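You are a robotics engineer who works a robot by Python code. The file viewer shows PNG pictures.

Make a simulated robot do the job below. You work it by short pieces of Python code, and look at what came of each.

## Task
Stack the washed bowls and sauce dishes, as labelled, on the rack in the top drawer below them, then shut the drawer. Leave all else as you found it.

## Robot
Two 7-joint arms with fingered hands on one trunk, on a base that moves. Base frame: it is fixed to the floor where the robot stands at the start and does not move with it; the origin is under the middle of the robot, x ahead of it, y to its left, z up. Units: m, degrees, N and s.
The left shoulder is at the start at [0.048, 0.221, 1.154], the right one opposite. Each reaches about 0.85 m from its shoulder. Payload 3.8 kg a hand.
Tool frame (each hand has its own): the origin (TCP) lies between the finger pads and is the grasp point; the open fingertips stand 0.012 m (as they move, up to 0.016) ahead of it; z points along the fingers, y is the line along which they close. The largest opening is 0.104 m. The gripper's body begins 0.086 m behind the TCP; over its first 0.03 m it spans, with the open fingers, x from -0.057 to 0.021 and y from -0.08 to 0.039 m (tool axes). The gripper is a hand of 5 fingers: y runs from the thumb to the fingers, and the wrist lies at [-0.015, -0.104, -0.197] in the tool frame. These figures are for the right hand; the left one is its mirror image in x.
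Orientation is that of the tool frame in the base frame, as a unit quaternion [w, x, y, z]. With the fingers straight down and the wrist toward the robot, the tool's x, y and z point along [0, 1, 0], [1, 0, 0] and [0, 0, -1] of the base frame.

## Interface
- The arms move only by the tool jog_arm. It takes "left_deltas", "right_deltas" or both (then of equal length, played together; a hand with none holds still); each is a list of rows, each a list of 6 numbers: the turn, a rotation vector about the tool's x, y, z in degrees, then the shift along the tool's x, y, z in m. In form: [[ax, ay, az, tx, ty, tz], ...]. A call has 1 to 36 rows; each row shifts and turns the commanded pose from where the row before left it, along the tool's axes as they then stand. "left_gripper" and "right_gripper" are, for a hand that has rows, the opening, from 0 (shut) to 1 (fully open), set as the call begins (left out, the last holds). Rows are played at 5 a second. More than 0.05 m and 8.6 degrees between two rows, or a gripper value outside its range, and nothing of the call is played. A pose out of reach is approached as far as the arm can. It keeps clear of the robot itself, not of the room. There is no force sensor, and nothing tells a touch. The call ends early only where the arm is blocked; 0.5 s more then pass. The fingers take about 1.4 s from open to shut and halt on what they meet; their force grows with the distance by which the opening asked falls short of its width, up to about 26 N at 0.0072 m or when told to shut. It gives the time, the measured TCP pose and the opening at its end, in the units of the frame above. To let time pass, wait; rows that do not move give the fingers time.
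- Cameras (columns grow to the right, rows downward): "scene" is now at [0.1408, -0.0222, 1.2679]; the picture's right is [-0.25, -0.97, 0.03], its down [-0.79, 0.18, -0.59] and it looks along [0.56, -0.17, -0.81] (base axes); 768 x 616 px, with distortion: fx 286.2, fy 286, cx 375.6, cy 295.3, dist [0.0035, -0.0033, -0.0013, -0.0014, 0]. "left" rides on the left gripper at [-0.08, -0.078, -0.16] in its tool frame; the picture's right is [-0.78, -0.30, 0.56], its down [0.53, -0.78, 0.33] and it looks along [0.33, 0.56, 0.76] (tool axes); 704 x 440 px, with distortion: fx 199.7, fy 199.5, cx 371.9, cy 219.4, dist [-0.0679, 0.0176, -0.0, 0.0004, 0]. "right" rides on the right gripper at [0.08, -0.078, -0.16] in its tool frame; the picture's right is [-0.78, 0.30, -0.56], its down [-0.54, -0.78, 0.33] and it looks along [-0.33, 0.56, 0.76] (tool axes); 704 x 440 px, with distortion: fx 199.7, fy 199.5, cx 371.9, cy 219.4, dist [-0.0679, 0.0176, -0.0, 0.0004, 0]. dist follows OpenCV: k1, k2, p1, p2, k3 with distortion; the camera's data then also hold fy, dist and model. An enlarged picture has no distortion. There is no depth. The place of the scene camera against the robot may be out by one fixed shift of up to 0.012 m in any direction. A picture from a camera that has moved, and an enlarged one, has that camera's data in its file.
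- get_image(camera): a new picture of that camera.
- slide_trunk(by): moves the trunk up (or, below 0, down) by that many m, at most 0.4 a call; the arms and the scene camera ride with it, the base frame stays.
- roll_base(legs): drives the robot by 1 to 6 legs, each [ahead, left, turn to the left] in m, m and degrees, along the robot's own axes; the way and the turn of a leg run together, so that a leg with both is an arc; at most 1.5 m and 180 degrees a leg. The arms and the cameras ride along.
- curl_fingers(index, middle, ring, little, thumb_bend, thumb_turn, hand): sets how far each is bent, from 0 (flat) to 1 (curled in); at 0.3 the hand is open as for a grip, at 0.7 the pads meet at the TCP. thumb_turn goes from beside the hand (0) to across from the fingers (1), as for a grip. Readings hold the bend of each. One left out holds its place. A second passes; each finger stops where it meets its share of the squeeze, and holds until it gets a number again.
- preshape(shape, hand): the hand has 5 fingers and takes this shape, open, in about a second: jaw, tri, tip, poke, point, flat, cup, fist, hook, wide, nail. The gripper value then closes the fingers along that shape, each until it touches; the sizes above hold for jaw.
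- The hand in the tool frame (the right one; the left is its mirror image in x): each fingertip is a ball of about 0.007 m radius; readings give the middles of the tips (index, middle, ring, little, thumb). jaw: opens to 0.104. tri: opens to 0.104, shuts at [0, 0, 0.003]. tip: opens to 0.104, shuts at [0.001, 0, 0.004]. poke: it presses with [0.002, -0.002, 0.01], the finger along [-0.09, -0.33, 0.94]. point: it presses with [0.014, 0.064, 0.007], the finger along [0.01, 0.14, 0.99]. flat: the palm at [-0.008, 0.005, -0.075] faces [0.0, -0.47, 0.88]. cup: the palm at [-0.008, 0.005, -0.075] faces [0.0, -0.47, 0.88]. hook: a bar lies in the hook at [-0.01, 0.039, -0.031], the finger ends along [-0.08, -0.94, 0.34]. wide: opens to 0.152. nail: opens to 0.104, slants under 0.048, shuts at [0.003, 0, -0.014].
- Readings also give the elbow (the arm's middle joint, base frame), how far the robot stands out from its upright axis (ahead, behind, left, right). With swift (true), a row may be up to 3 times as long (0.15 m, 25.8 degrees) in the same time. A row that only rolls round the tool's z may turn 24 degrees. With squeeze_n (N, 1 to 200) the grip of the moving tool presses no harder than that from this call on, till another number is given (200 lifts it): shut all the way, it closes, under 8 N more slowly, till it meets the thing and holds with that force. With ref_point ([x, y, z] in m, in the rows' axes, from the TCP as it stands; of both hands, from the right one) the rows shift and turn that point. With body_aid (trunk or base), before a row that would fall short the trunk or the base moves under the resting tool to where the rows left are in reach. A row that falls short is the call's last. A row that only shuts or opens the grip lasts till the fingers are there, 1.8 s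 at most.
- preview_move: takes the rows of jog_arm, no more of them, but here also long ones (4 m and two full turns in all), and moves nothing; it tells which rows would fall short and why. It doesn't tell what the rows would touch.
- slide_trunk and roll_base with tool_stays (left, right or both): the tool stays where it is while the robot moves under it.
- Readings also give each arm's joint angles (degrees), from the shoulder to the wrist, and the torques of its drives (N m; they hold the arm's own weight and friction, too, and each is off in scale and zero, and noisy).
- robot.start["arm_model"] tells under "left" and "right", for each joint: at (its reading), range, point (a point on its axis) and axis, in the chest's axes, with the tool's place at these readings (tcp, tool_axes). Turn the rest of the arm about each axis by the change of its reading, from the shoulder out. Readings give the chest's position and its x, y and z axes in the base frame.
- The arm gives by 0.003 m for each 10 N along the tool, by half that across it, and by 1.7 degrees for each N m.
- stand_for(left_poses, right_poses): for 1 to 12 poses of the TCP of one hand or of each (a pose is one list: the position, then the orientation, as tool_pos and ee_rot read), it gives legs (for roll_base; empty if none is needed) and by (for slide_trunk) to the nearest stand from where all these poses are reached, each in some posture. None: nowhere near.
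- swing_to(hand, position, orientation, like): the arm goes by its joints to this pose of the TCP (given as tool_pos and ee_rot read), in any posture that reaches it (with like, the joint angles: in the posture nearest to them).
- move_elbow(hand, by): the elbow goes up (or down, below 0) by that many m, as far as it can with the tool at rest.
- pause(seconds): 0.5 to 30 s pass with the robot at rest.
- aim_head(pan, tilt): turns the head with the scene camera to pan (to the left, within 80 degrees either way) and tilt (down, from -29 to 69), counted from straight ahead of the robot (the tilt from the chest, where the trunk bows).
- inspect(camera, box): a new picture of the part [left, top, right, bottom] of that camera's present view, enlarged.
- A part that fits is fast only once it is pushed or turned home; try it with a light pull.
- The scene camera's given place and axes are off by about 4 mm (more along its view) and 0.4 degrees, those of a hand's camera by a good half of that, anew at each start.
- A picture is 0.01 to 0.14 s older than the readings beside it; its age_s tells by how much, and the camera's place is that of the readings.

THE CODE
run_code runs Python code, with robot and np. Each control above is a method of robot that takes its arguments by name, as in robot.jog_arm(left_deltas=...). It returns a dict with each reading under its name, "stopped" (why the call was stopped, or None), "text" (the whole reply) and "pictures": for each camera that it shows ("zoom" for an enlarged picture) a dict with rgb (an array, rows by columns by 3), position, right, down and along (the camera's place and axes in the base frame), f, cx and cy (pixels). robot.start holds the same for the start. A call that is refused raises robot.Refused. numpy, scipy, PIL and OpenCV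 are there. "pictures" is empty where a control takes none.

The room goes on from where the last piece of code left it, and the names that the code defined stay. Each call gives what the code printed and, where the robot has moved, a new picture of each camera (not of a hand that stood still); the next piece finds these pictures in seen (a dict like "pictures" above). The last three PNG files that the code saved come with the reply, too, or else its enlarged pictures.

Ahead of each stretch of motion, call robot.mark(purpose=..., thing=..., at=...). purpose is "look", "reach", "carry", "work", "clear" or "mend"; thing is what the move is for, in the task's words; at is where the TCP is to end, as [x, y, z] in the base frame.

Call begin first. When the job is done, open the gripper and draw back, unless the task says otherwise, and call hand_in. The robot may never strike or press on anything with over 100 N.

Request:
begin()

```text
The code runs in /workdir/runs/start0.
time: 0.0
left_tool_pos: [0.385, 0.1929, 0.8529]
left_ee_rot: [0.0, 0.707, 0.707, -0.001]
left_opening: 0.1036
left_shape: jaw
left_bend: [0.3, 0.3, 0.3, 0.3, 0.3, 0.97]
left_fingertips: [[-0.0062, 0.0583, 0.003], [0.0116, 0.0586, 0.004], [0.0285, 0.0608, -0.0002], [0.0428, 0.0574, -0.0193], [0.0002, -0.0594, 0.0017]]
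left_joint angles: [-4.2, 17.0, -6.4, 143.2, 6.1, -92.4, 17.3]
left_joint torques: [5.02, 1.35, 1.57, 5.66, -0.23, 0.67, 0.04]
left_elbow: [0.0202, 0.302, 0.8713]
right_tool_pos: [0.4012, -0.1573, 0.7973]
right_ee_rot: [0.0, 0.707, 0.707, 0.0]
right_opening: 0.1038
right_shape: jaw
right_bend: [0.3, 0.3, 0.3, 0.3, 0.3, 0.97]
right_fingertips: [[0.0066, 0.0574, 0.0026], [-0.0106, 0.0589, 0.004], [-0.0278, 0.0596, -0.0001], [-0.043, 0.0576, -0.0197], [0.0003, -0.0588, 0.0019]]
right_joint angles: [-5.9, 10.7, -13.3, 134.0, -3.6, -82.8, 17.1]
right_joint torques: [4.88, 0.0, 1.77, 6.97, -0.21, 0.6, 0.01]
right_elbow: [0.0081, -0.2669, 0.8661]
trunk travel left (down, up): [-0.232, 0.225]
robot x, y, heading: [0.0015, -0.0038, -0.2]
stands out: [0.477, 0.32, 0.364, 0.326]
chest position: [0.0087, 0.0006, 1.1606]
chest axes: [[0.9911, 0.0, -0.1332], [0.0, 1.0, 0.0], [0.1332, 0.0, 0.9911]]
head pan, tilt: [-14.5, 46.5]
at 0 s; pictures: scene, right, left
```

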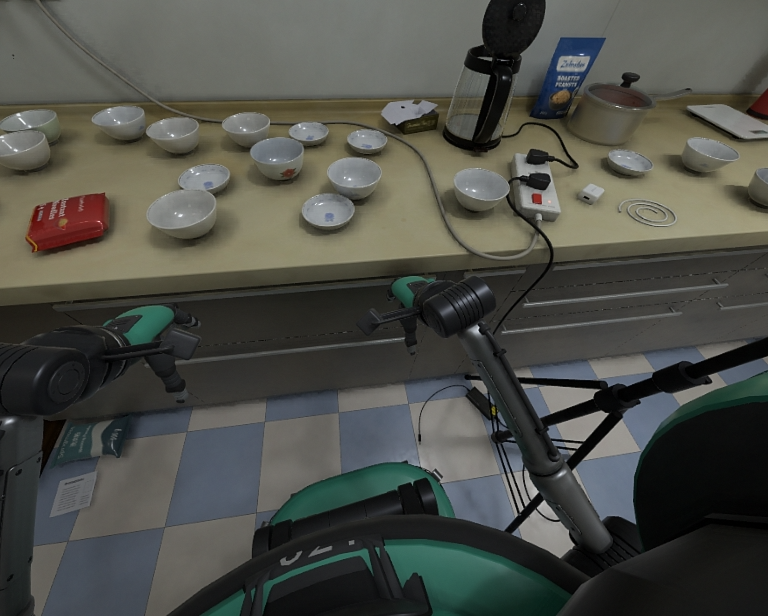

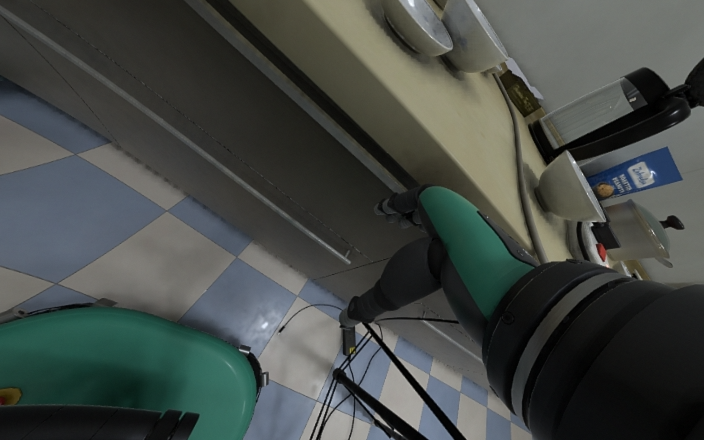

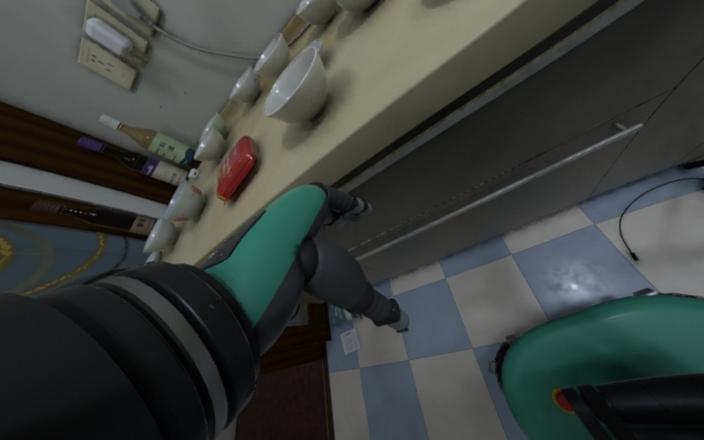

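```python
import numpy as np, cv2
from PIL import Image
print(robot.start.keys())
s=robot.start['pictures']['scene']
print({k:v for k,v in s.items() if k!='rgb'})
print(robot.start['arm_model'])
def zoom(cam,box,name):
    r=robot.inspect(camera=cam,box=box)
    p=r['pictures']['zoom']
    Image.fromarray(p['rgb']).save(name)
    return p
z1=zoom('scene',[120,90,400,260],'z1.png')
z2=zoom('scene',[0,80,260,280],'z2.png')
z3=zoom('scene',[20,260,520,460],'z3.png')
print({k:v for k,v in z1.items() if k!='rgb'}, z1['rgb'].shape)
```

```text
dict_keys(['stopped', 'text', 'time', 'left_tool_pos', 'left_ee_rot', 'left_opening', 'left_shape', 'left_bend', 'left_fingertips', 'left_joint angles', 'left_joint torques', 'left_elbow', 'right_tool_pos', 'right_ee_rot', 'right_opening', 'right_shape', 'right_bend', 'right_fingertips', 'right_joint angles', 'right_joint torques', 'right_elbow', 'trunk travel left (down, up)', 'robot x, y, heading', 'stands out', 'chest position', 'chest axes', 'head pan, tilt', 'pictures', 'arm_model'])
{'position': array([ 0.1408, -0.0222,  1.2679]), 'right': array([-0.2474, -0.9683,  0.0333]), 'down': array([-0.7874,  0.1809, -0.5892]), 'along': array([ 0.5646, -0.172 , -0.8073]), 'f': 286.2, 'cx': 375.6, 'cy': 295.3, 'fy': 286.0, 'dist': array([ 0.0035, -0.0033, -0.0013, -0.0014,  0.    ]), 'model': 'radial', 'age_s': 0.035}
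{'left': {'at': [-4.23, 16.98, -6.4, 143.16, 6.15, -92.38, 17.33], 'range': [[-66.0, 170.0], [-23.0, 147.0], [-147.0, 147.0], [2.0, 144.0], [-164.0, 164.0], [-115.0, 115.0], [-172.0, 172.0]], 'point': [[0.0398, 0.1521, 0.0002], [0.0398, 0.2211, 0.0002], [0.0337, 0.2467, -0.0833], [0.0485, 0.3032, -0.2814], [0.1388, 0.2746, -0.2274], [0.2836, 0.2082, -0.0713], [0.3222, 0.2082, -0.1104]], 'axis': [[0.0, -1.0, 0.0], [0.9973, 0.0, -0.0737], [0.0705, -0.2921, 0.9538], [-0.1326, -0.9504, -0.2813], [-0.6493, 0.2977, -0.6999], [-0.212, -0.9546, -0.2094], [-0.7028, 0.0, 0.7114]], 'slides': [False, False, False, False, False, False, False], 'tcp': [0.4134, 0.1932, -0.2529], 'tool_axes': [[0.0001, 1.0, 0.0], [0.9911, -0.0001, 0.1332], [0.1332, 0.0, -0.9911]]}, 'right': {'at': [-5.94, 10.7, -13.32, 134.03, -3.64, -82.76, 17.09], 'range': [[-66.0, 170.0], [-23.0, 147.0], [-147.0, 147.0], [2.0, 144.0], [-164.0, 164.0], [-115.0, 115.0], [-172.0, 172.0]], 'point': [[0.0398, -0.1521, 0.0002], [0.0398, -0.2211, 0.0002], [0.0309, -0.2374, -0.0854], [0.0387, -0.2686, -0.2894], [0.1364, -0.2373, -0.2526], [0.3067, -0.1722, -0.1241], [0.3453, -0.1722, -0.1632]], 'axis': [[0.0, -1.0, 0.0], [-0.9946, 0.0, 0.1033], [-0.1015, -0.1856, -0.9774], [0.2479, -0.9562, 0.1559], [0.7633, 0.2918, 0.5764], [0.2096, -0.9558, 0.2064], [0.7025, 0.0003, -0.7117]], 'slides': [False, False, False, False, False, False, False], 'tcp': [0.4364, -0.1571, -0.3057], 'tool_axes': [[-0.0004, 1.0, 0.0], [0.9911, 0.0004, 0.1328], [0.1328, 0.0001, -0.9911]]}}
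{'position': array([ 0.1408, -0.0222,  1.2679]), 'right': array([-0.2474, -0.9683,  0.0333]), 'down': array([-0.7874,  0.1809, -0.5892]), 'along': array([ 0.5646, -0.172 , -0.8073]), 'f': 788.0, 'cx': 700.4, 'cy': 636.9, 'age_s': 0.035} (614, 768, 3)
at 0 s; pictures: z1.png, z2.png, z3.png
```

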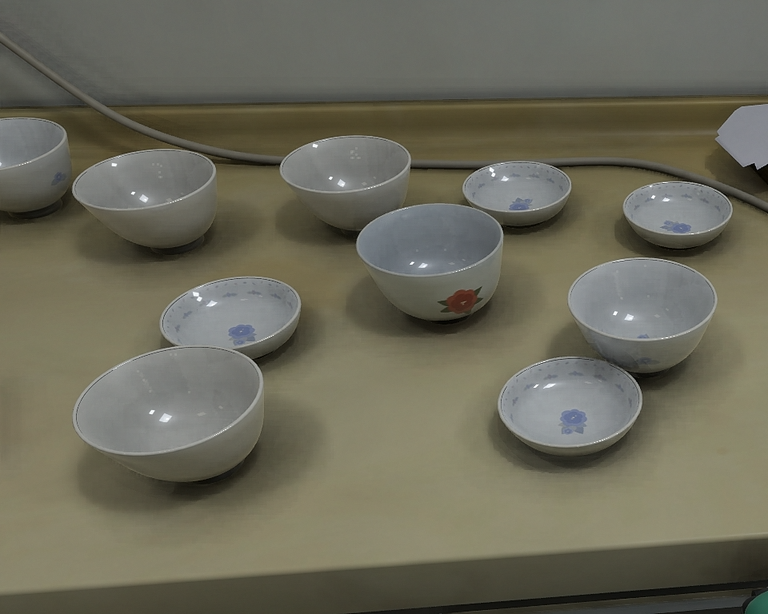

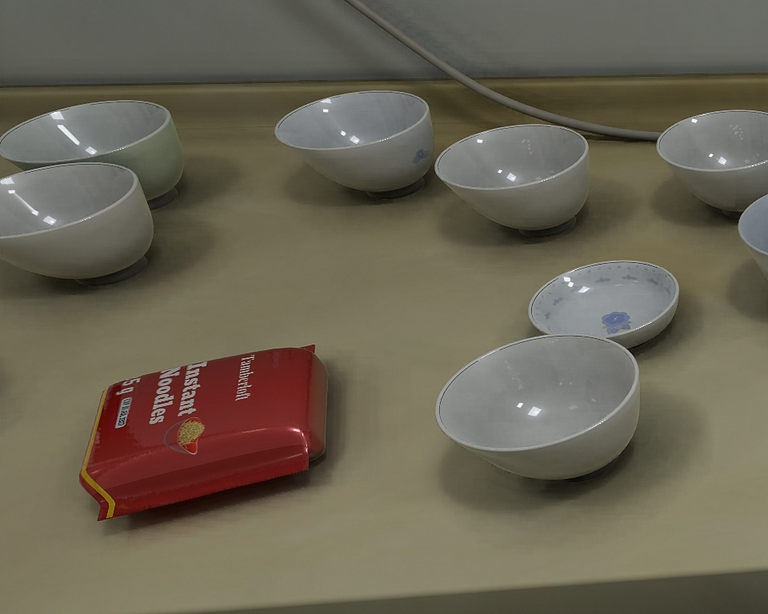

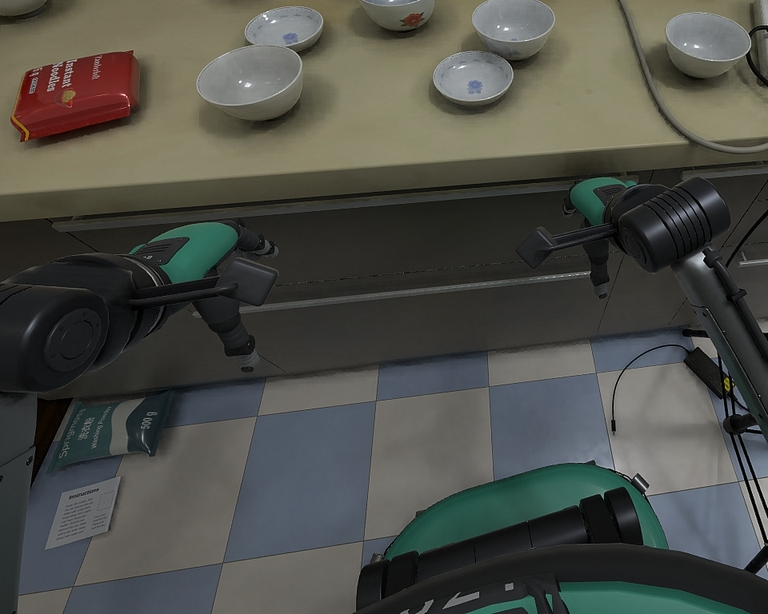

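```python
z1=zoom('scene',[35,450,125,530],'z1.png')
z2=zoom('scene',[430,60,768,290],'z2.png')
z3=zoom('scene',[380,230,768,420],'z3.png')
```

```text
at 0 s; pictures: z1.png, z2.png, z3.png
```

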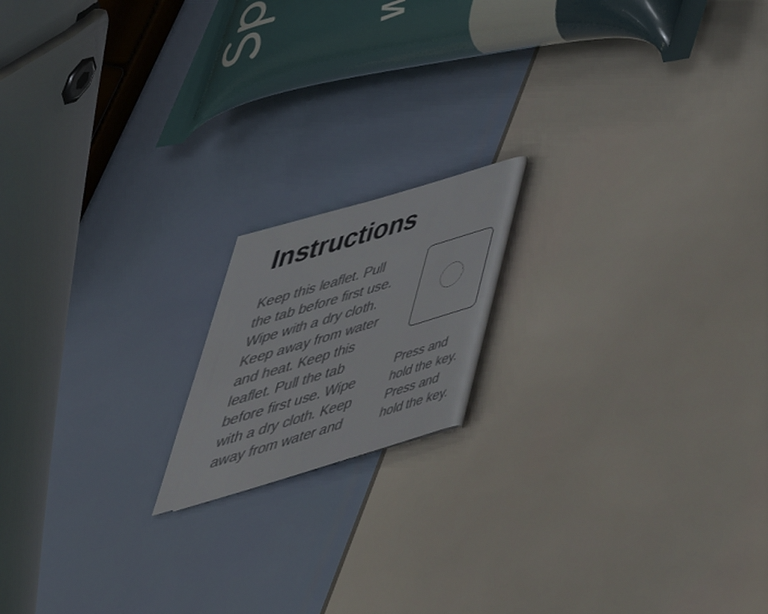

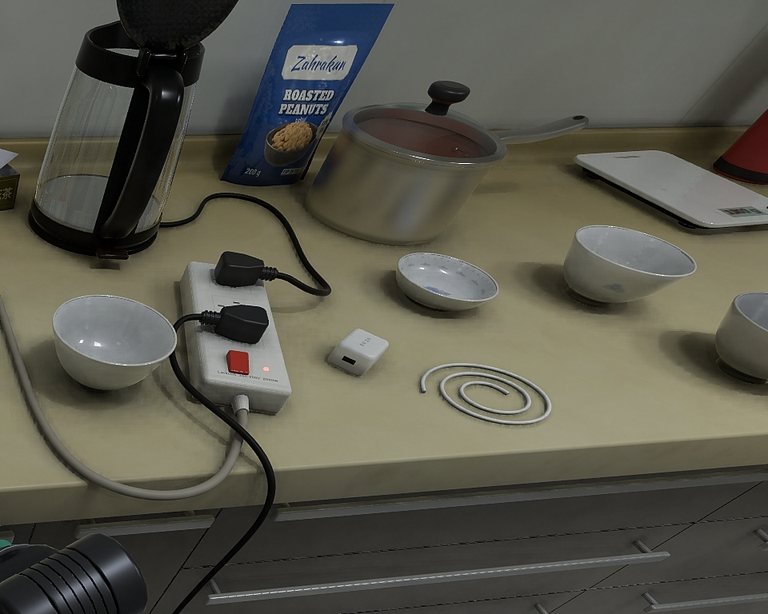

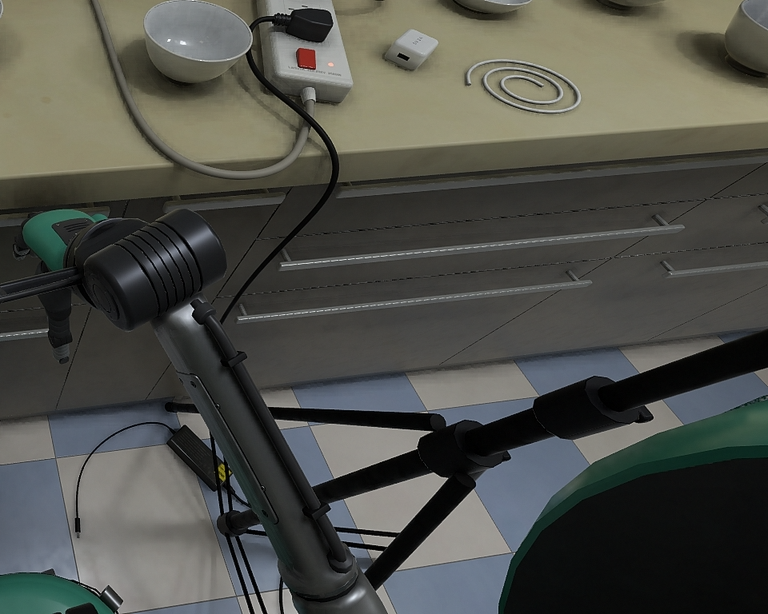

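```python
z1=zoom('scene',[30,270,230,400],'z1.png')
z2=zoom('scene',[300,240,520,390],'z2.png')
z3=zoom('right',[150,0,500,300],'z3.png')
for c in ['left','right']:
    print({k:v for k,v in robot.start['pictures'][c].items() if k!='rgb'})
```

```text
{'position': array([0.3074, 0.1122, 1.0124]), 'right': array([-0.2966, -0.776 , -0.5566]), 'down': array([-0.776 ,  0.5356, -0.3331]), 'along': array([ 0.5566,  0.3332, -0.761 ]), 'f': 199.7, 'cx': 371.9, 'cy': 219.4, 'fy': 199.5, 'dist': array([-0.0679,  0.0176, -0.    ,  0.0004,  0.    ]), 'model': 'radial', 'age_s': 0.025}
{'position': array([ 0.3222, -0.0749,  0.9577]), 'right': array([ 0.2983, -0.7754,  0.5566]), 'down': array([-0.7763, -0.5364, -0.3312]), 'along': array([ 0.5554, -0.3332, -0.7619]), 'f': 199.7, 'cx': 371.9, 'cy': 219.4, 'fy': 199.5, 'dist': array([-0.0679,  0.0176, -0.    ,  0.0004,  0.    ]), 'model': 'radial', 'age_s': 0.024}
at 0 s; pictures: z1.png, z2.png, z3.png
```

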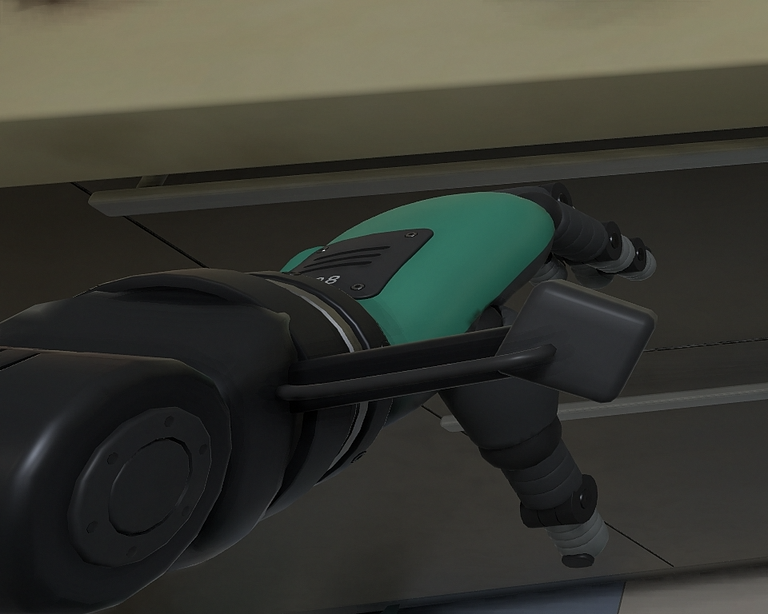

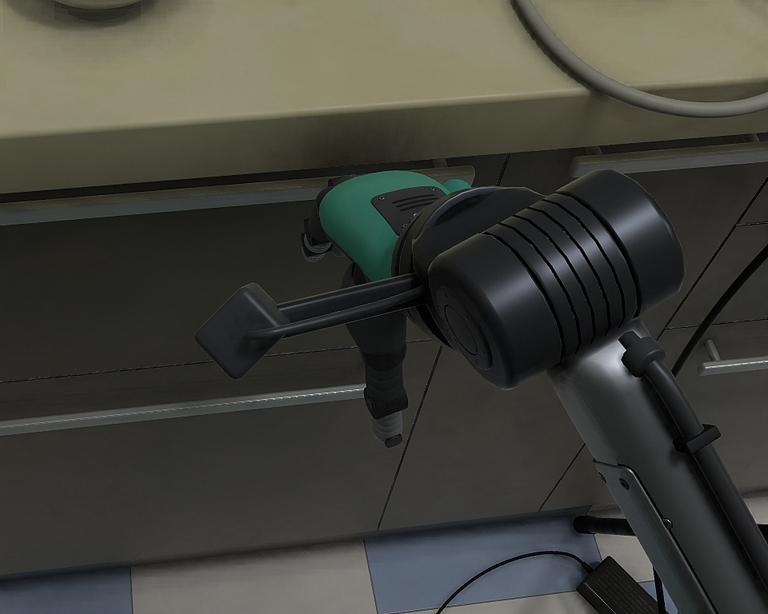

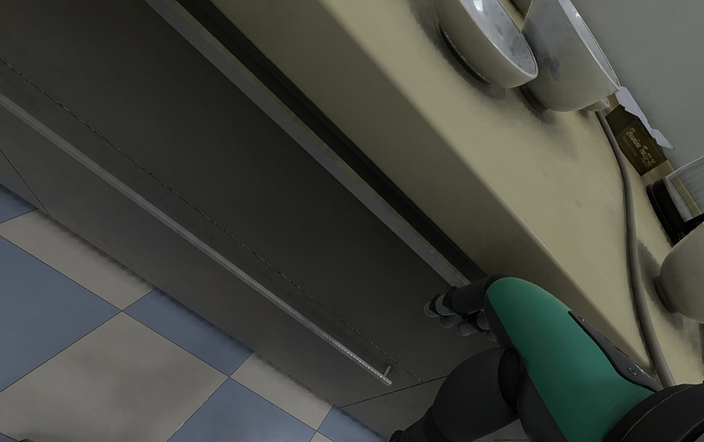

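```python
from scipy.spatial.transform import Rotation as Rot
from scipy.optimize import least_squares
def camK(p):
    return np.array([[p['f'],0,p['cx']],[0,p.get('fy',p['f']),p['cy']],[0,0,1.]])
def camR(p): return np.array([p['right'],p['down'],p['along']])
def ray(p,uv):
    uv=np.array(uv,float).reshape(-1,1,2)
    d=np.array(p.get('dist',np.zeros(5)),float)
    n=cv2.undistortPointsIter(uv,camK(p),d,None,None,(cv2.TERM_CRITERIA_COUNT|cv2.TERM_CRITERIA_EPS,100,1e-9)).reshape(-1,2)
    v=np.c_[n,np.ones(len(n))]@camR(p)
    v/=np.linalg.norm(v,axis=1,keepdims=True)
    return v if len(v)>1 else v[0]
def proj(p,X):
    X=np.array(X,float).reshape(-1,3)
    c=(X-np.array(p['position']))@camR(p).T
    d=np.array(p.get('dist',np.zeros(5)),float)
    uv,_=cv2.projectPoints(c,np.zeros(3),np.zeros(3),camK(p),d)
    uv=uv.reshape(-1,2)
    return uv if len(uv)>1 else uv[0]
def onz(p,uv,z):
    v=ray(p,uv); o=np.array(p['position'])
    if v.ndim==1: return o+v*(z-o[2])/v[2]
    return o+v*((z-o[2])/v[:,2])[:,None]
def onx(p,uv,x):
    v=ray(p,uv); o=np.array(p['position'])
    return o+v*(x-o[0])/v[0]
def tri(obs):
    A=np.zeros((3,3));b=np.zeros(3)
    L=[]
    for p,uv in obs:
        v=ray(p,uv);o=np.array(p['position']);M=np.eye(3)-np.outer(v,v);A+=M;b+=M@o;L.append((M,o))
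    X=np.linalg.solve(A,b)
    return X,[round(float(np.linalg.norm(M@(X-o))),4) for M,o in L]
def save(p,name,scale=1,box=None,gamma=1):
    im=p['rgb']
    if box: im=im[box[1]:box[3],box[0]:box[2]]
    if gamma!=1: im=(255*(im/255.)**gamma).astype(np.uint8)
    im=Image.fromarray(im)
    if scale!=1: im=im.resize((int(im.width*scale),int(im.height*scale)),Image.LANCZOS)
    im.save(name)
S0=robot.start['pictures']
np.set_printoptions(precision=4,suppress=True)
print('lower handle end',tri([(S0['right'],(350,262)),(S0['left'],(641,126))]))
za=zoom('right',[330,0,630,230],'z1.png')
zb=zoom('left',[180,0,480,230],'z2.png')
zc=zoom('left',[400,0,704,230],'z3.png')
for n,z in [('z1',za),('z2',zb),('z3',zc)]: save(z,n+'.png',gamma=0.7)
```

```text
lower handle end (array([ 0.4856, -0.2436,  0.5404]), [0.0026, 0.0026])
at 0 s; pictures: z1.png, z2.png, z3.png
```

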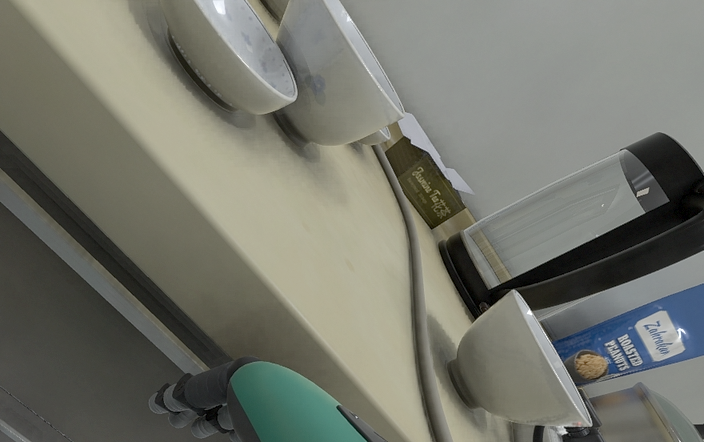

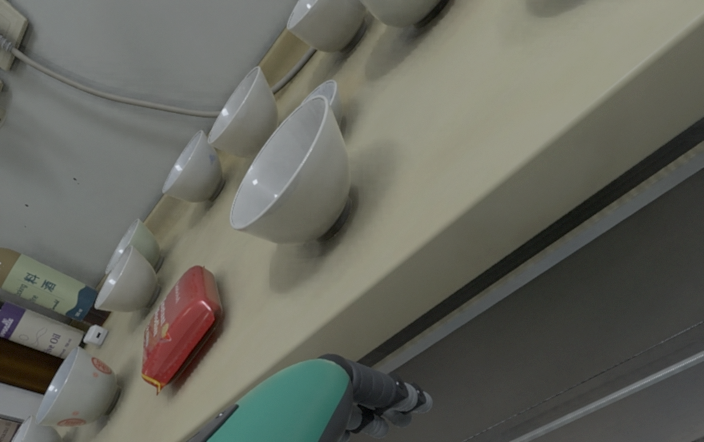

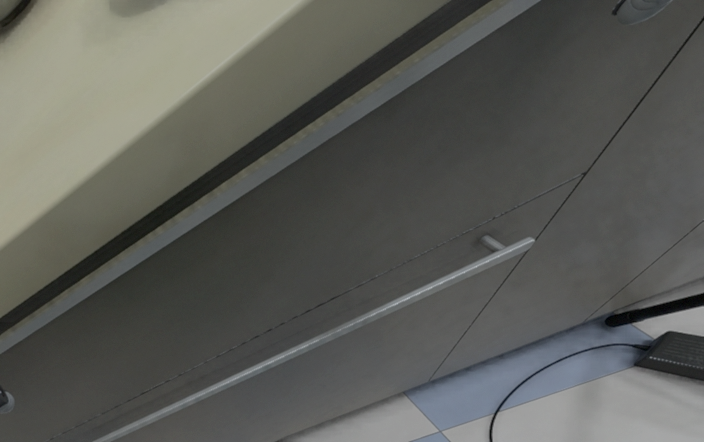

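```python
def fitline(obs,x0=(0.48,0.0,0.8)):
    # horizontal line: x = a + b*y, z = c
    def res(q):
        a,b,c=q; P=np.array([a,0,c]); d=np.array([b,1,0]);d/=np.linalg.norm(d)
        r=[]
        for p,uv in obs:
            v=ray(p,uv);o=np.array(p['position']);n=np.cross(v,d);n/=np.linalg.norm(n)
            r.append(n@(o-P))
        return r
    s=least_squares(res,x0);return s.x,s.fun
print('top edge',fitline([(z1,(0,120)),(z1,(768,65)),(z2,(0,137)),(z2,(590,93)),(zc,(0,250)),(zc,(300,0)),(za,(15,0)),(za,(400,440))]))
print('bottom edge',fitline([(z1,(0,188)),(z1,(768,125)),(z2,(0,198)),(z2,(768,135)),(zc,(0,318)),(zc,(450,0)),(za,(0,132)),(za,(235,360))]))
print('handle',fitline([(z1,(100,205)),(z1,(768,150)),(z2,(0,215)),(z2,(470,175)),(zc,(0,345)),(zc,(520,0)),(za,(0,187)),(za,(190,372))]))
zd=zoom('scene',[40,280,110,330],'z1.png'); save(zd,'z1.png',gamma=0.6)
ze=zoom('scene',[400,250,500,320],'z2.png'); save(ze,'z2.png',gamma=0.6)
zf=zoom('right',[150,0,290,100],'z3.png'); save(zf,'z3.png',gamma=0.6)
```

```text
top edge (array([0.5003, 0.1193, 0.8829]), array([-0.0002, -0.0013,  0.0001,  0.0001,  0.0002,  0.0037, -0.0004,
       -0.0024]))
bottom edge (array([0.4935, 0.1216, 0.8445]), array([-0.0001,  0.0011, -0.0014, -0.0001,  0.0002,  0.0014, -0.0018,
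        0.0007]))
handle (array([0.5166, 0.1195, 0.7992]), array([-0.0004, -0.0004, -0.0003,  0.0005,  0.0013,  0.0013,  0.0002,
       -0.0022]))
at 0 s; pictures: z1.png, z2.png, z3.png
```

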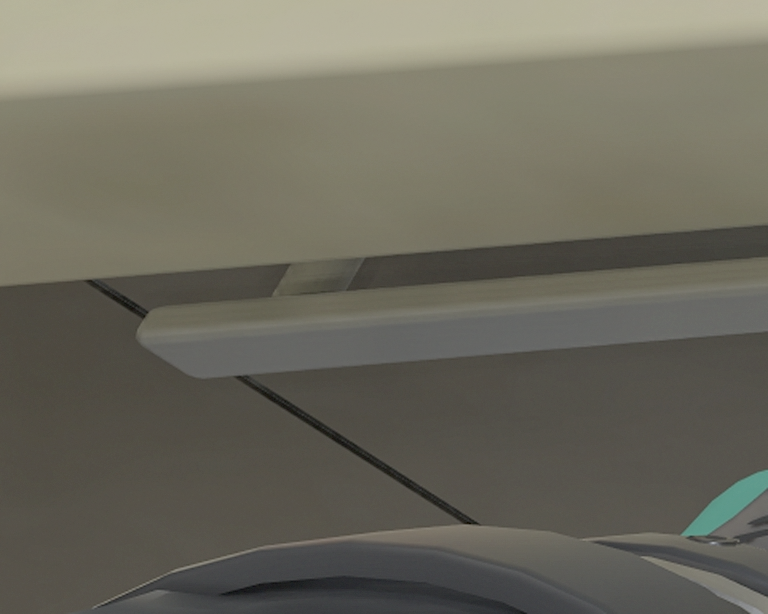

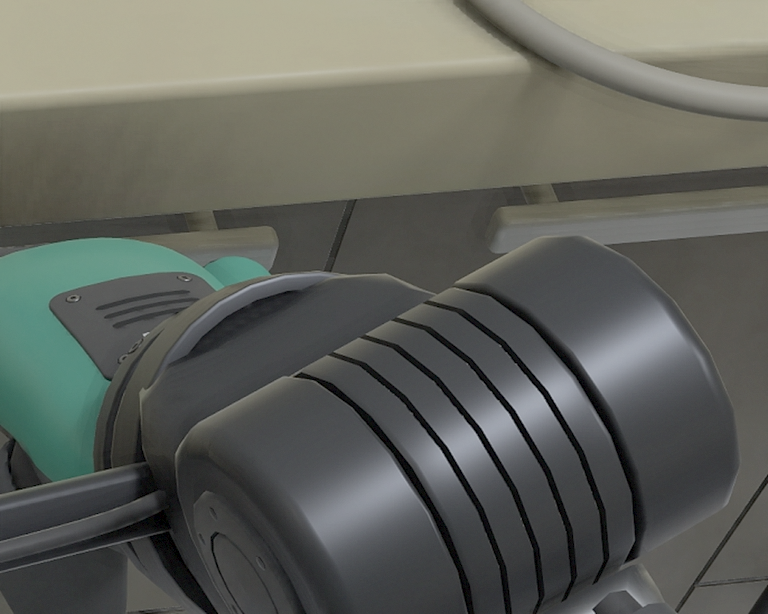

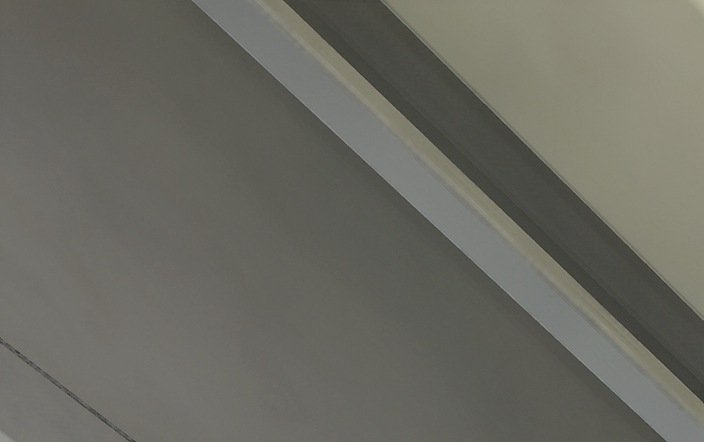

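```python
robot.mark(purpose='look',thing='washed bowls and sauce dishes',at=[0.4012,-0.1573,0.7973])
r=robot.aim_head(pan=22,tilt=35)
print(r['text'])
S1=robot.get_image(camera='scene')['pictures']['scene']
print({k:v for k,v in S1.items() if k!='rgb'})
```

```text
time: 1.4
left_tool_pos: [0.385, 0.1929, 0.8529]
left_ee_rot: [0.0, 0.707, 0.707, -0.001]
left_opening: 0.1036
left_shape: jaw
left_bend: [0.3, 0.3, 0.3, 0.3, 0.3, 0.97]
left_fingertips: [[-0.0062, 0.0583, 0.003], [0.0116, 0.0586, 0.004], [0.0285, 0.0608, -0.0002], [0.0428, 0.0574, -0.0193], [0.0002, -0.0594, 0.0017]]
left_joint angles: [-4.2, 17.0, -6.4, 143.2, 6.1, -92.4, 17.3]
left_joint torques: [5.05, 1.41, 1.69, 5.68, -0.21, 0.68, 0.05]
left_elbow: [0.0202, 0.302, 0.8713]
right_tool_pos: [0.4012, -0.1573, 0.7973]
right_ee_rot: [0.0, 0.707, 0.707, 0.0]
right_opening: 0.1038
right_shape: jaw
right_bend: [0.3, 0.3, 0.3, 0.3, 0.3, 0.97]
right_fingertips: [[0.0066, 0.0574, 0.0026], [-0.0106, 0.0589, 0.004], [-0.0278, 0.0596, -0.0001], [-0.043, 0.0576, -0.0197], [0.0003, -0.0588, 0.0019]]
right_joint angles: [-5.9, 10.7, -13.3, 134.0, -3.6, -82.8, 17.1]
right_joint torques: [4.92, -0.03, 1.76, 7.1, -0.19, 0.6, -0.02]
right_elbow: [0.0081, -0.2669, 0.8661]
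trunk travel left (down, up): [-0.232, 0.225]
robot x, y, heading: [0.0015, -0.0038, -0.2]
stands out: [0.477, 0.32, 0.364, 0.326]
chest position: [0.0087, 0.0006, 1.1606]
chest axes: [[0.9911, 0.0, -0.1332], [0.0, 1.0, 0.0], [0.1332, 0.0, 0.9911]]
head pan, tilt: [22.0, 35.0]
{'position': array([0.1485, 0.0371, 1.2858]), 'right': array([ 0.3711, -0.9273, -0.0499]), 'down': array([-0.6366, -0.2149, -0.7407]), 'along': array([ 0.6761,  0.3066, -0.67  ]), 'f': 286.2, 'cx': 375.6, 'cy': 295.3, 'fy': 286.0, 'dist': array([ 0.0035, -0.0033, -0.0013, -0.0014,  0.    ]), 'model': 'radial', 'age_s': 0.054}
at 1 s; pictures: scene
```

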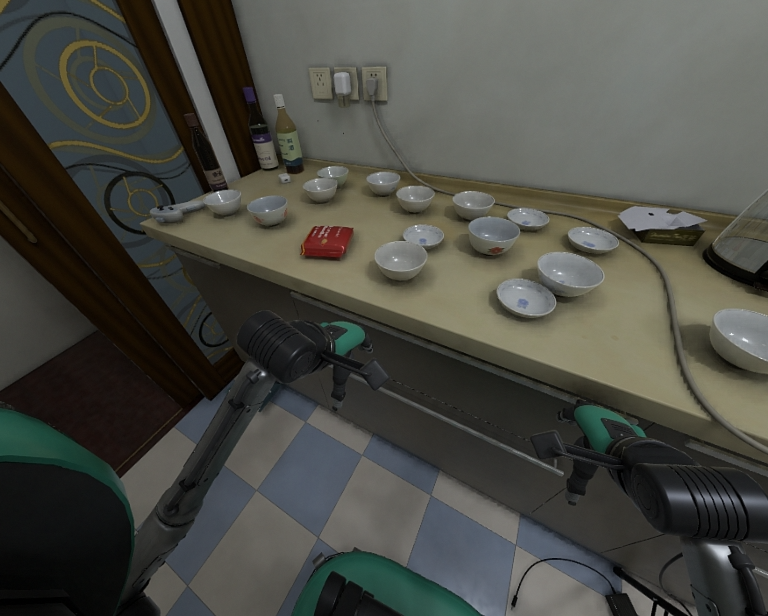

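```python
z1=zoom('scene',[460,190,640,330],'z1.png')
z2=zoom('scene',[350,160,510,290],'z2.png')
z3=zoom('scene',[190,140,360,270],'z3.png')
```

```text
at 1 s; pictures: z1.png, z2.png, z3.png
```

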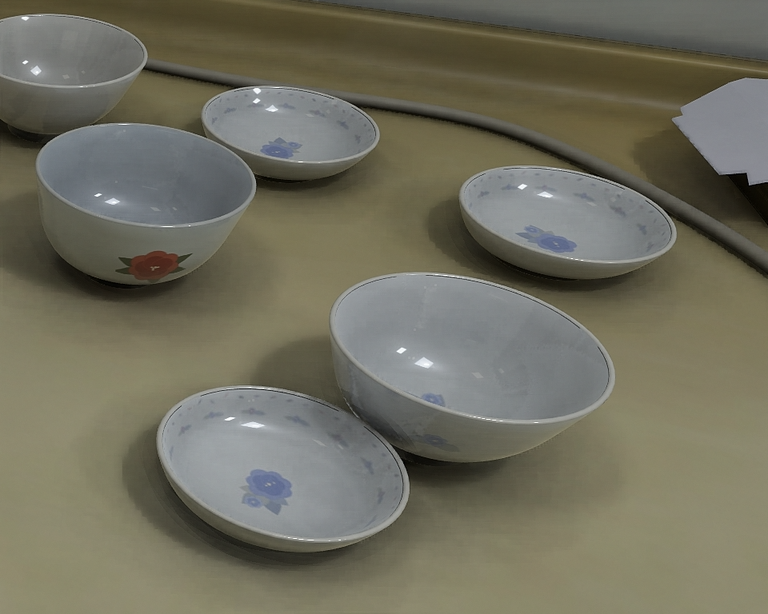

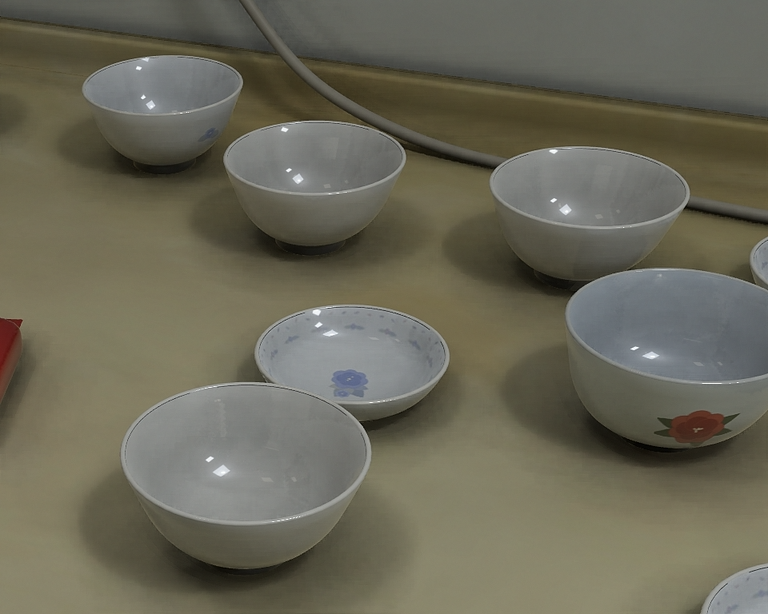

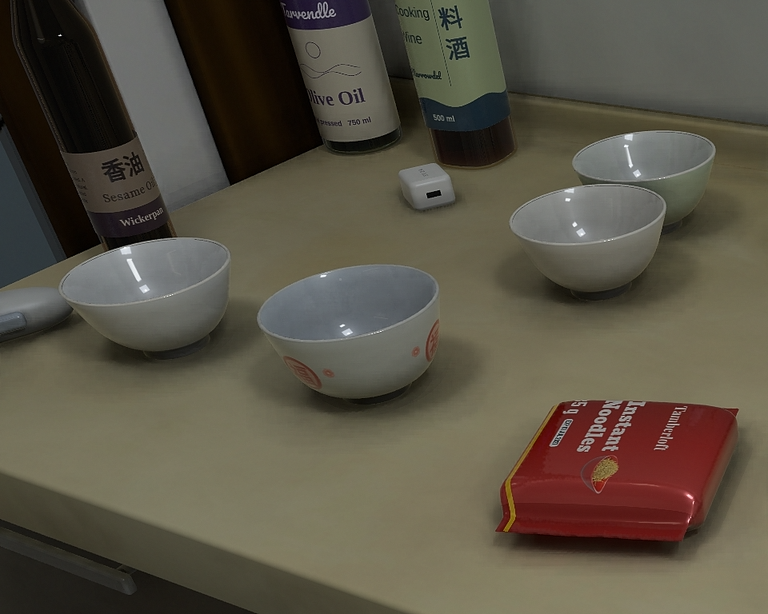

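```python
pts={'A':((182,212),(401,259)),'B':((277,151),(493,229)),'C':((354,172),(570,271)),'D':((328,209),(526,297)),'E':((204,177),(423,235)),'F':((309,131),(527,217)),'G':((367,139),(592,238)),'H':((246,123),(473,200)),'I':((173,129),(415,194)),'J':((118,116),(383,178))}
for k,(a,b) in pts.items():
    zz=0.905 if k in 'DEFG' else 0.94
    print(k,onz(S0['scene'],a,zz),onz(S1,b,zz))
print('O',onz(S0['scene'],(481,184),0.94),'P',onz(S0['scene'],(630,160),0.905),'Q',onz(S0['scene'],(712,150),0.94))
for k,b in {'K':(333,171),'L':(320,184),'M':(267,204),'N':(222,197)}.items(): print(k,onz(S1,b,0.94))
print('handle ends',onz(zd,(150,325),0.803),onz(ze,(275,240),0.803))
# handle's edges
zg=zoom('left',[400,60,540,170],'z1.png'); save(zg,'z1.png',gamma=0.6)
zh=zoom('scene',[380,330,500,420],'z2.png'); save(zh,'z2.png',gamma=0.6)
zi=zoom('scene',[220,480,520,616],'z3.png'); save(zi,'z3.png',gamma=0.6)
```

```text
A [0.618  0.1905 0.94  ] [0.619 0.187 0.94 ]
B [0.7965 0.0212 0.94  ] [0.7987 0.0209 0.94  ]
C [ 0.684  -0.1266  0.94  ] [ 0.6781 -0.128   0.94  ]
D [ 0.6221 -0.0598  0.905 ] [ 0.6197 -0.0622  0.905 ]
E [0.7839 0.1834 0.905 ] [0.7841 0.1817 0.905 ]
F [ 0.9553 -0.0612  0.905 ] [ 0.9553 -0.0598  0.905 ]
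G [ 0.8863 -0.2024  0.905 ] [ 0.886  -0.2029  0.905 ]
H [0.9433 0.0866 0.94  ] [0.9447 0.0861 0.94  ]
I [0.9394 0.2487 0.94  ] [0.9422 0.2495 0.94  ]
J [1.0316 0.3839 0.94  ] [1.0375 0.385  0.94  ]
O [ 0.5922 -0.3692  0.94  ] P [ 0.6611 -0.8365  0.905 ] Q [ 0.6115 -1.0099  0.94  ]
K [1.0566 0.581  0.94  ]
L [0.938  0.5653 0.94  ]
M [0.7629 0.641  0.94  ]
N [0.7653 0.8136 0.94  ]
handle ends [0.574  0.4706 0.803 ] [ 0.4857 -0.2592  0.803 ]
at 1 s; pictures: z1.png, z2.png, z3.png
```

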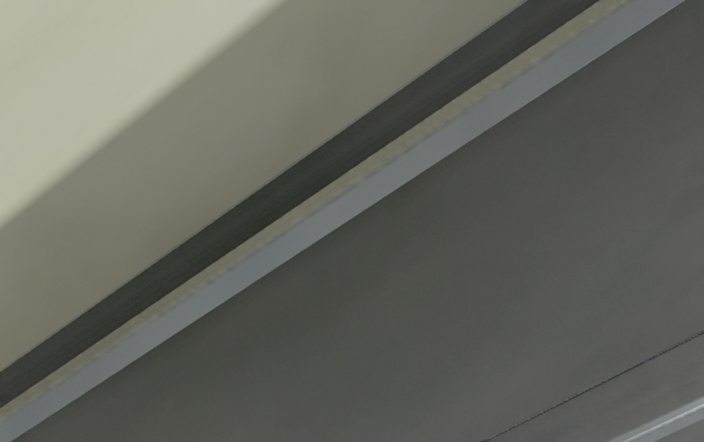

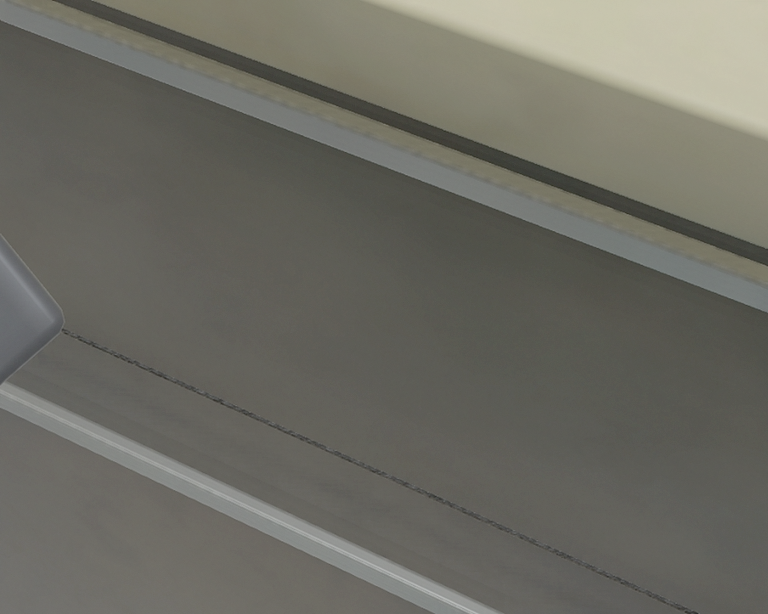

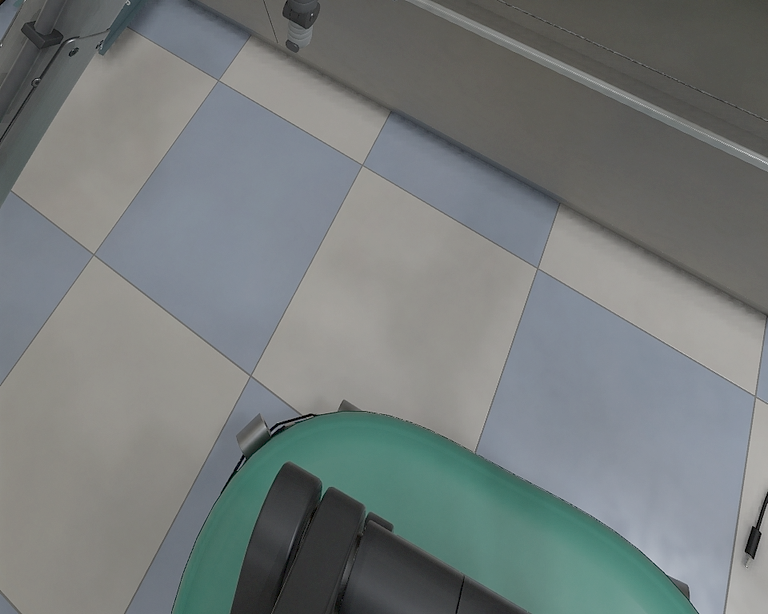

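```python
def L(*a):
    o=[]
    for p,u,v in a: o+= [(p,u),(p,v)]
    return o
print('rear top',fitline(L((zg,(0,405),(598,0)),(zf,(285,0),(704,402)),(zh,(35,0),(768,263)),(zd,(155,306),(768,256)))))
print('front top',fitline(L((zg,(0,420),(632,0)),(zf,(250,0),(704,425)),(zh,(5,0),(768,287)),(zd,(140,340),(768,288)))))
print('front bot',fitline(L((zg,(15,440),(688,0)),(zf,(192,0),(667,440)),(zh,(0,22),(768,313)),(zd,(200,378),(768,331)))))
print('counter bot',fitline(L((zg,(0,372),(528,0)),(zf,(380,0),(704,322)),(zh,(75,0),(768,251)),(zd,(0,287),(768,224)))))
print('gap',fitline(L((zg,(485,440),(704,332)),(zf,(0,340),(133,440)),(zh,(62,330),(695,612)),(zc,(50,440),(585,173)))))
# fingertip check for scene cam
def Rq(q): return Rot.from_quat([q[1],q[2],q[3],q[0]]).as_matrix()
def qR(R):
    q=Rot.from_matrix(R).as_quat(); return [float(q[3]),float(q[0]),float(q[1]),float(q[2])]
st=robot.start
for h in ['left','right']:
    T=np.array(st[h+'_tool_pos'])+np.array(st[h+'_fingertips'])@Rq(st[h+'_ee_rot']).T
    print(h,proj(S0['scene'],T),proj(S1,T))
print('knee',tri([(S0['scene'],(430,482)),(S0['right'],(192,412))]))
print('knee',tri([(S0['scene'],(255,530)),(S0['left'],(565,392))]))
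zj=zoom('scene',[540,390,640,520],'z1.png'); save(zj,'z1.png',gamma=0.6)
zk=zoom('scene',[300,310,400,420],'z2.png'); save(zk,'z2.png',gamma=0.6)
for h,z in [('right',zj),('left',zk)]:
    T=np.array(st[h+'_tool_pos'])+np.array(st[h+'_fingertips'])@Rq(st[h+'_ee_rot']).T
    print(h,proj(z,T))
```

```text
rear top (array([0.5188, 0.1149, 0.8089]), array([ 0.0016,  0.0005, -0.0008, -0.0008, -0.0014,  0.0005,  0.0003,
        0.0001]))
front top (array([0.5123, 0.1165, 0.808 ]), array([ 0.0015,  0.0003, -0.0012, -0.0001,  0.0004, -0.0004, -0.0002,
       -0.0003]))
front bot (array([0.5122, 0.1164, 0.7958]), array([ 0.0003,  0.0003, -0.0005,  0.    ,  0.    , -0.0002,  0.0001,
       -0.0001]))
counter bot (array([0.4994, 0.1176, 0.8395]), array([ 0.0009,  0.001 , -0.0007, -0.0006, -0.0009,  0.0001,  0.0001,
        0.0002]))
gap (array([0.5615, 0.1167, 0.5223]), array([ 0.0008,  0.    , -0.0003,  0.0005, -0.0002, -0.0003, -0.0002,
       -0.0003]))
left [[198.7011 323.0308]
 [187.3018 325.3254]
 [174.8696 324.9337]
 [157.9063 322.3712]
 [184.9457 393.7016]] [[371.5561 350.1548]
 [363.0014 347.8081]
 [355.2154 343.1972]
 [346.5504 336.1302]
 [339.8177 404.6995]]
right [[390.3323 297.9099]
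 [398.1016 296.2016]
 [406.1765 293.2464]
 [414.8431 286.8564]
 [411.3918 347.8021]] [[561.6038 417.6999]
 [572.7462 420.7632]
 [585.557  422.8547]
 [602.2079 421.8982]
 [572.2229 495.4446]]
knee (array([ 0.1535, -0.1475,  0.481 ]), [0.0342, 0.0342])
knee (array([0.1729, 0.1422, 0.6221]), [0.0326, 0.0326])
right [[247.8314 129.7379]
 [300.1312 144.2636]
 [360.303  154.2966]
 [438.5496 150.1582]
 [299.4126 494.9005]]
left [[503.6382 223.9003]
 [455.951  210.7759]
 [412.5561 185.0207]
 [364.2769 145.5664]
 [327.0136 528.3493]]
at 1 s; pictures: z1.png, z2.png
```

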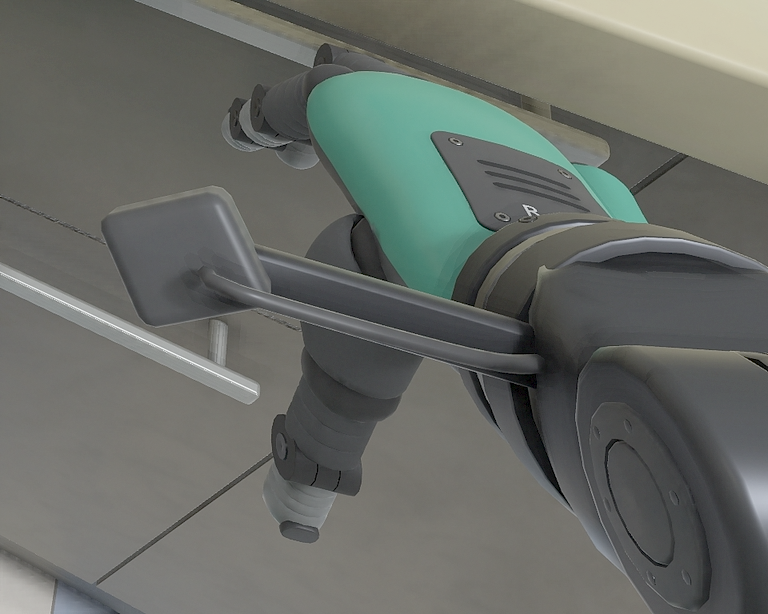

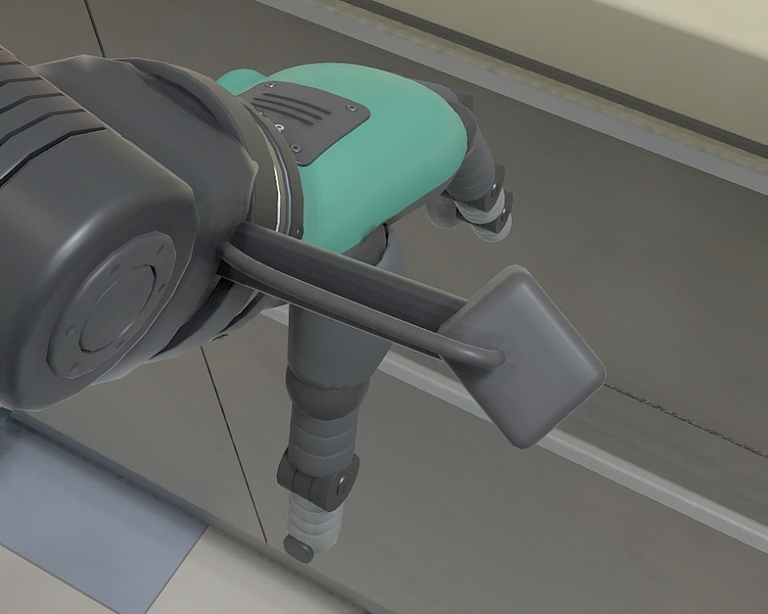

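```python
for uv in [(467,378),(497,437),(508,530),(420,441),(445,475),(400,462),(275,500)]: print(uv,onz(S0['scene'],uv,0.0))
zl=zoom('right',[0,270,280,440],'z1.png'); save(zl,'z1.png',gamma=0.6)
zm=zoom('left',[460,270,704,440],'z2.png'); save(zm,'z2.png',gamma=0.6)
save(S0['scene'],'z3.png',scale=3,box=[230,440,480,600],gamma=0.6)
zr=robot.inspect(camera='right',box=[150,0,500,300])['pictures']['zoom']
print('lower end',tri([(zj,(254,394)),(zc,(533,242)),(zr,(390,382))]))
print('corner',tri([(zc,(585,173)),(zr,(421,383))]))
print('post',tri([(zc,(487,240)),(zr,(389,366))]))
```

```text
(467, 378) [ 0.4781 -0.585   0.    ]
(497, 437) [ 0.2204 -0.5991  0.    ]
(508, 530) [-0.0572 -0.4921  0.    ]
(420, 441) [ 0.2836 -0.2871  0.    ]
(445, 475) [ 0.15   -0.3405  0.    ]
(400, 462) [ 0.2331 -0.1872  0.    ]
(275, 500) [0.2298 0.2813 0.    ]
lower end (array([ 0.482 , -0.2415,  0.5433]), [0.0026, 0.0014, 0.0039])
corner (array([ 0.5015, -0.2842,  0.5705]), [0.0003, 0.0003])
post (array([ 0.5086, -0.2294,  0.5412]), [0.0024, 0.0024])
at 1 s; pictures: z1.png, z2.png, z3.png
```

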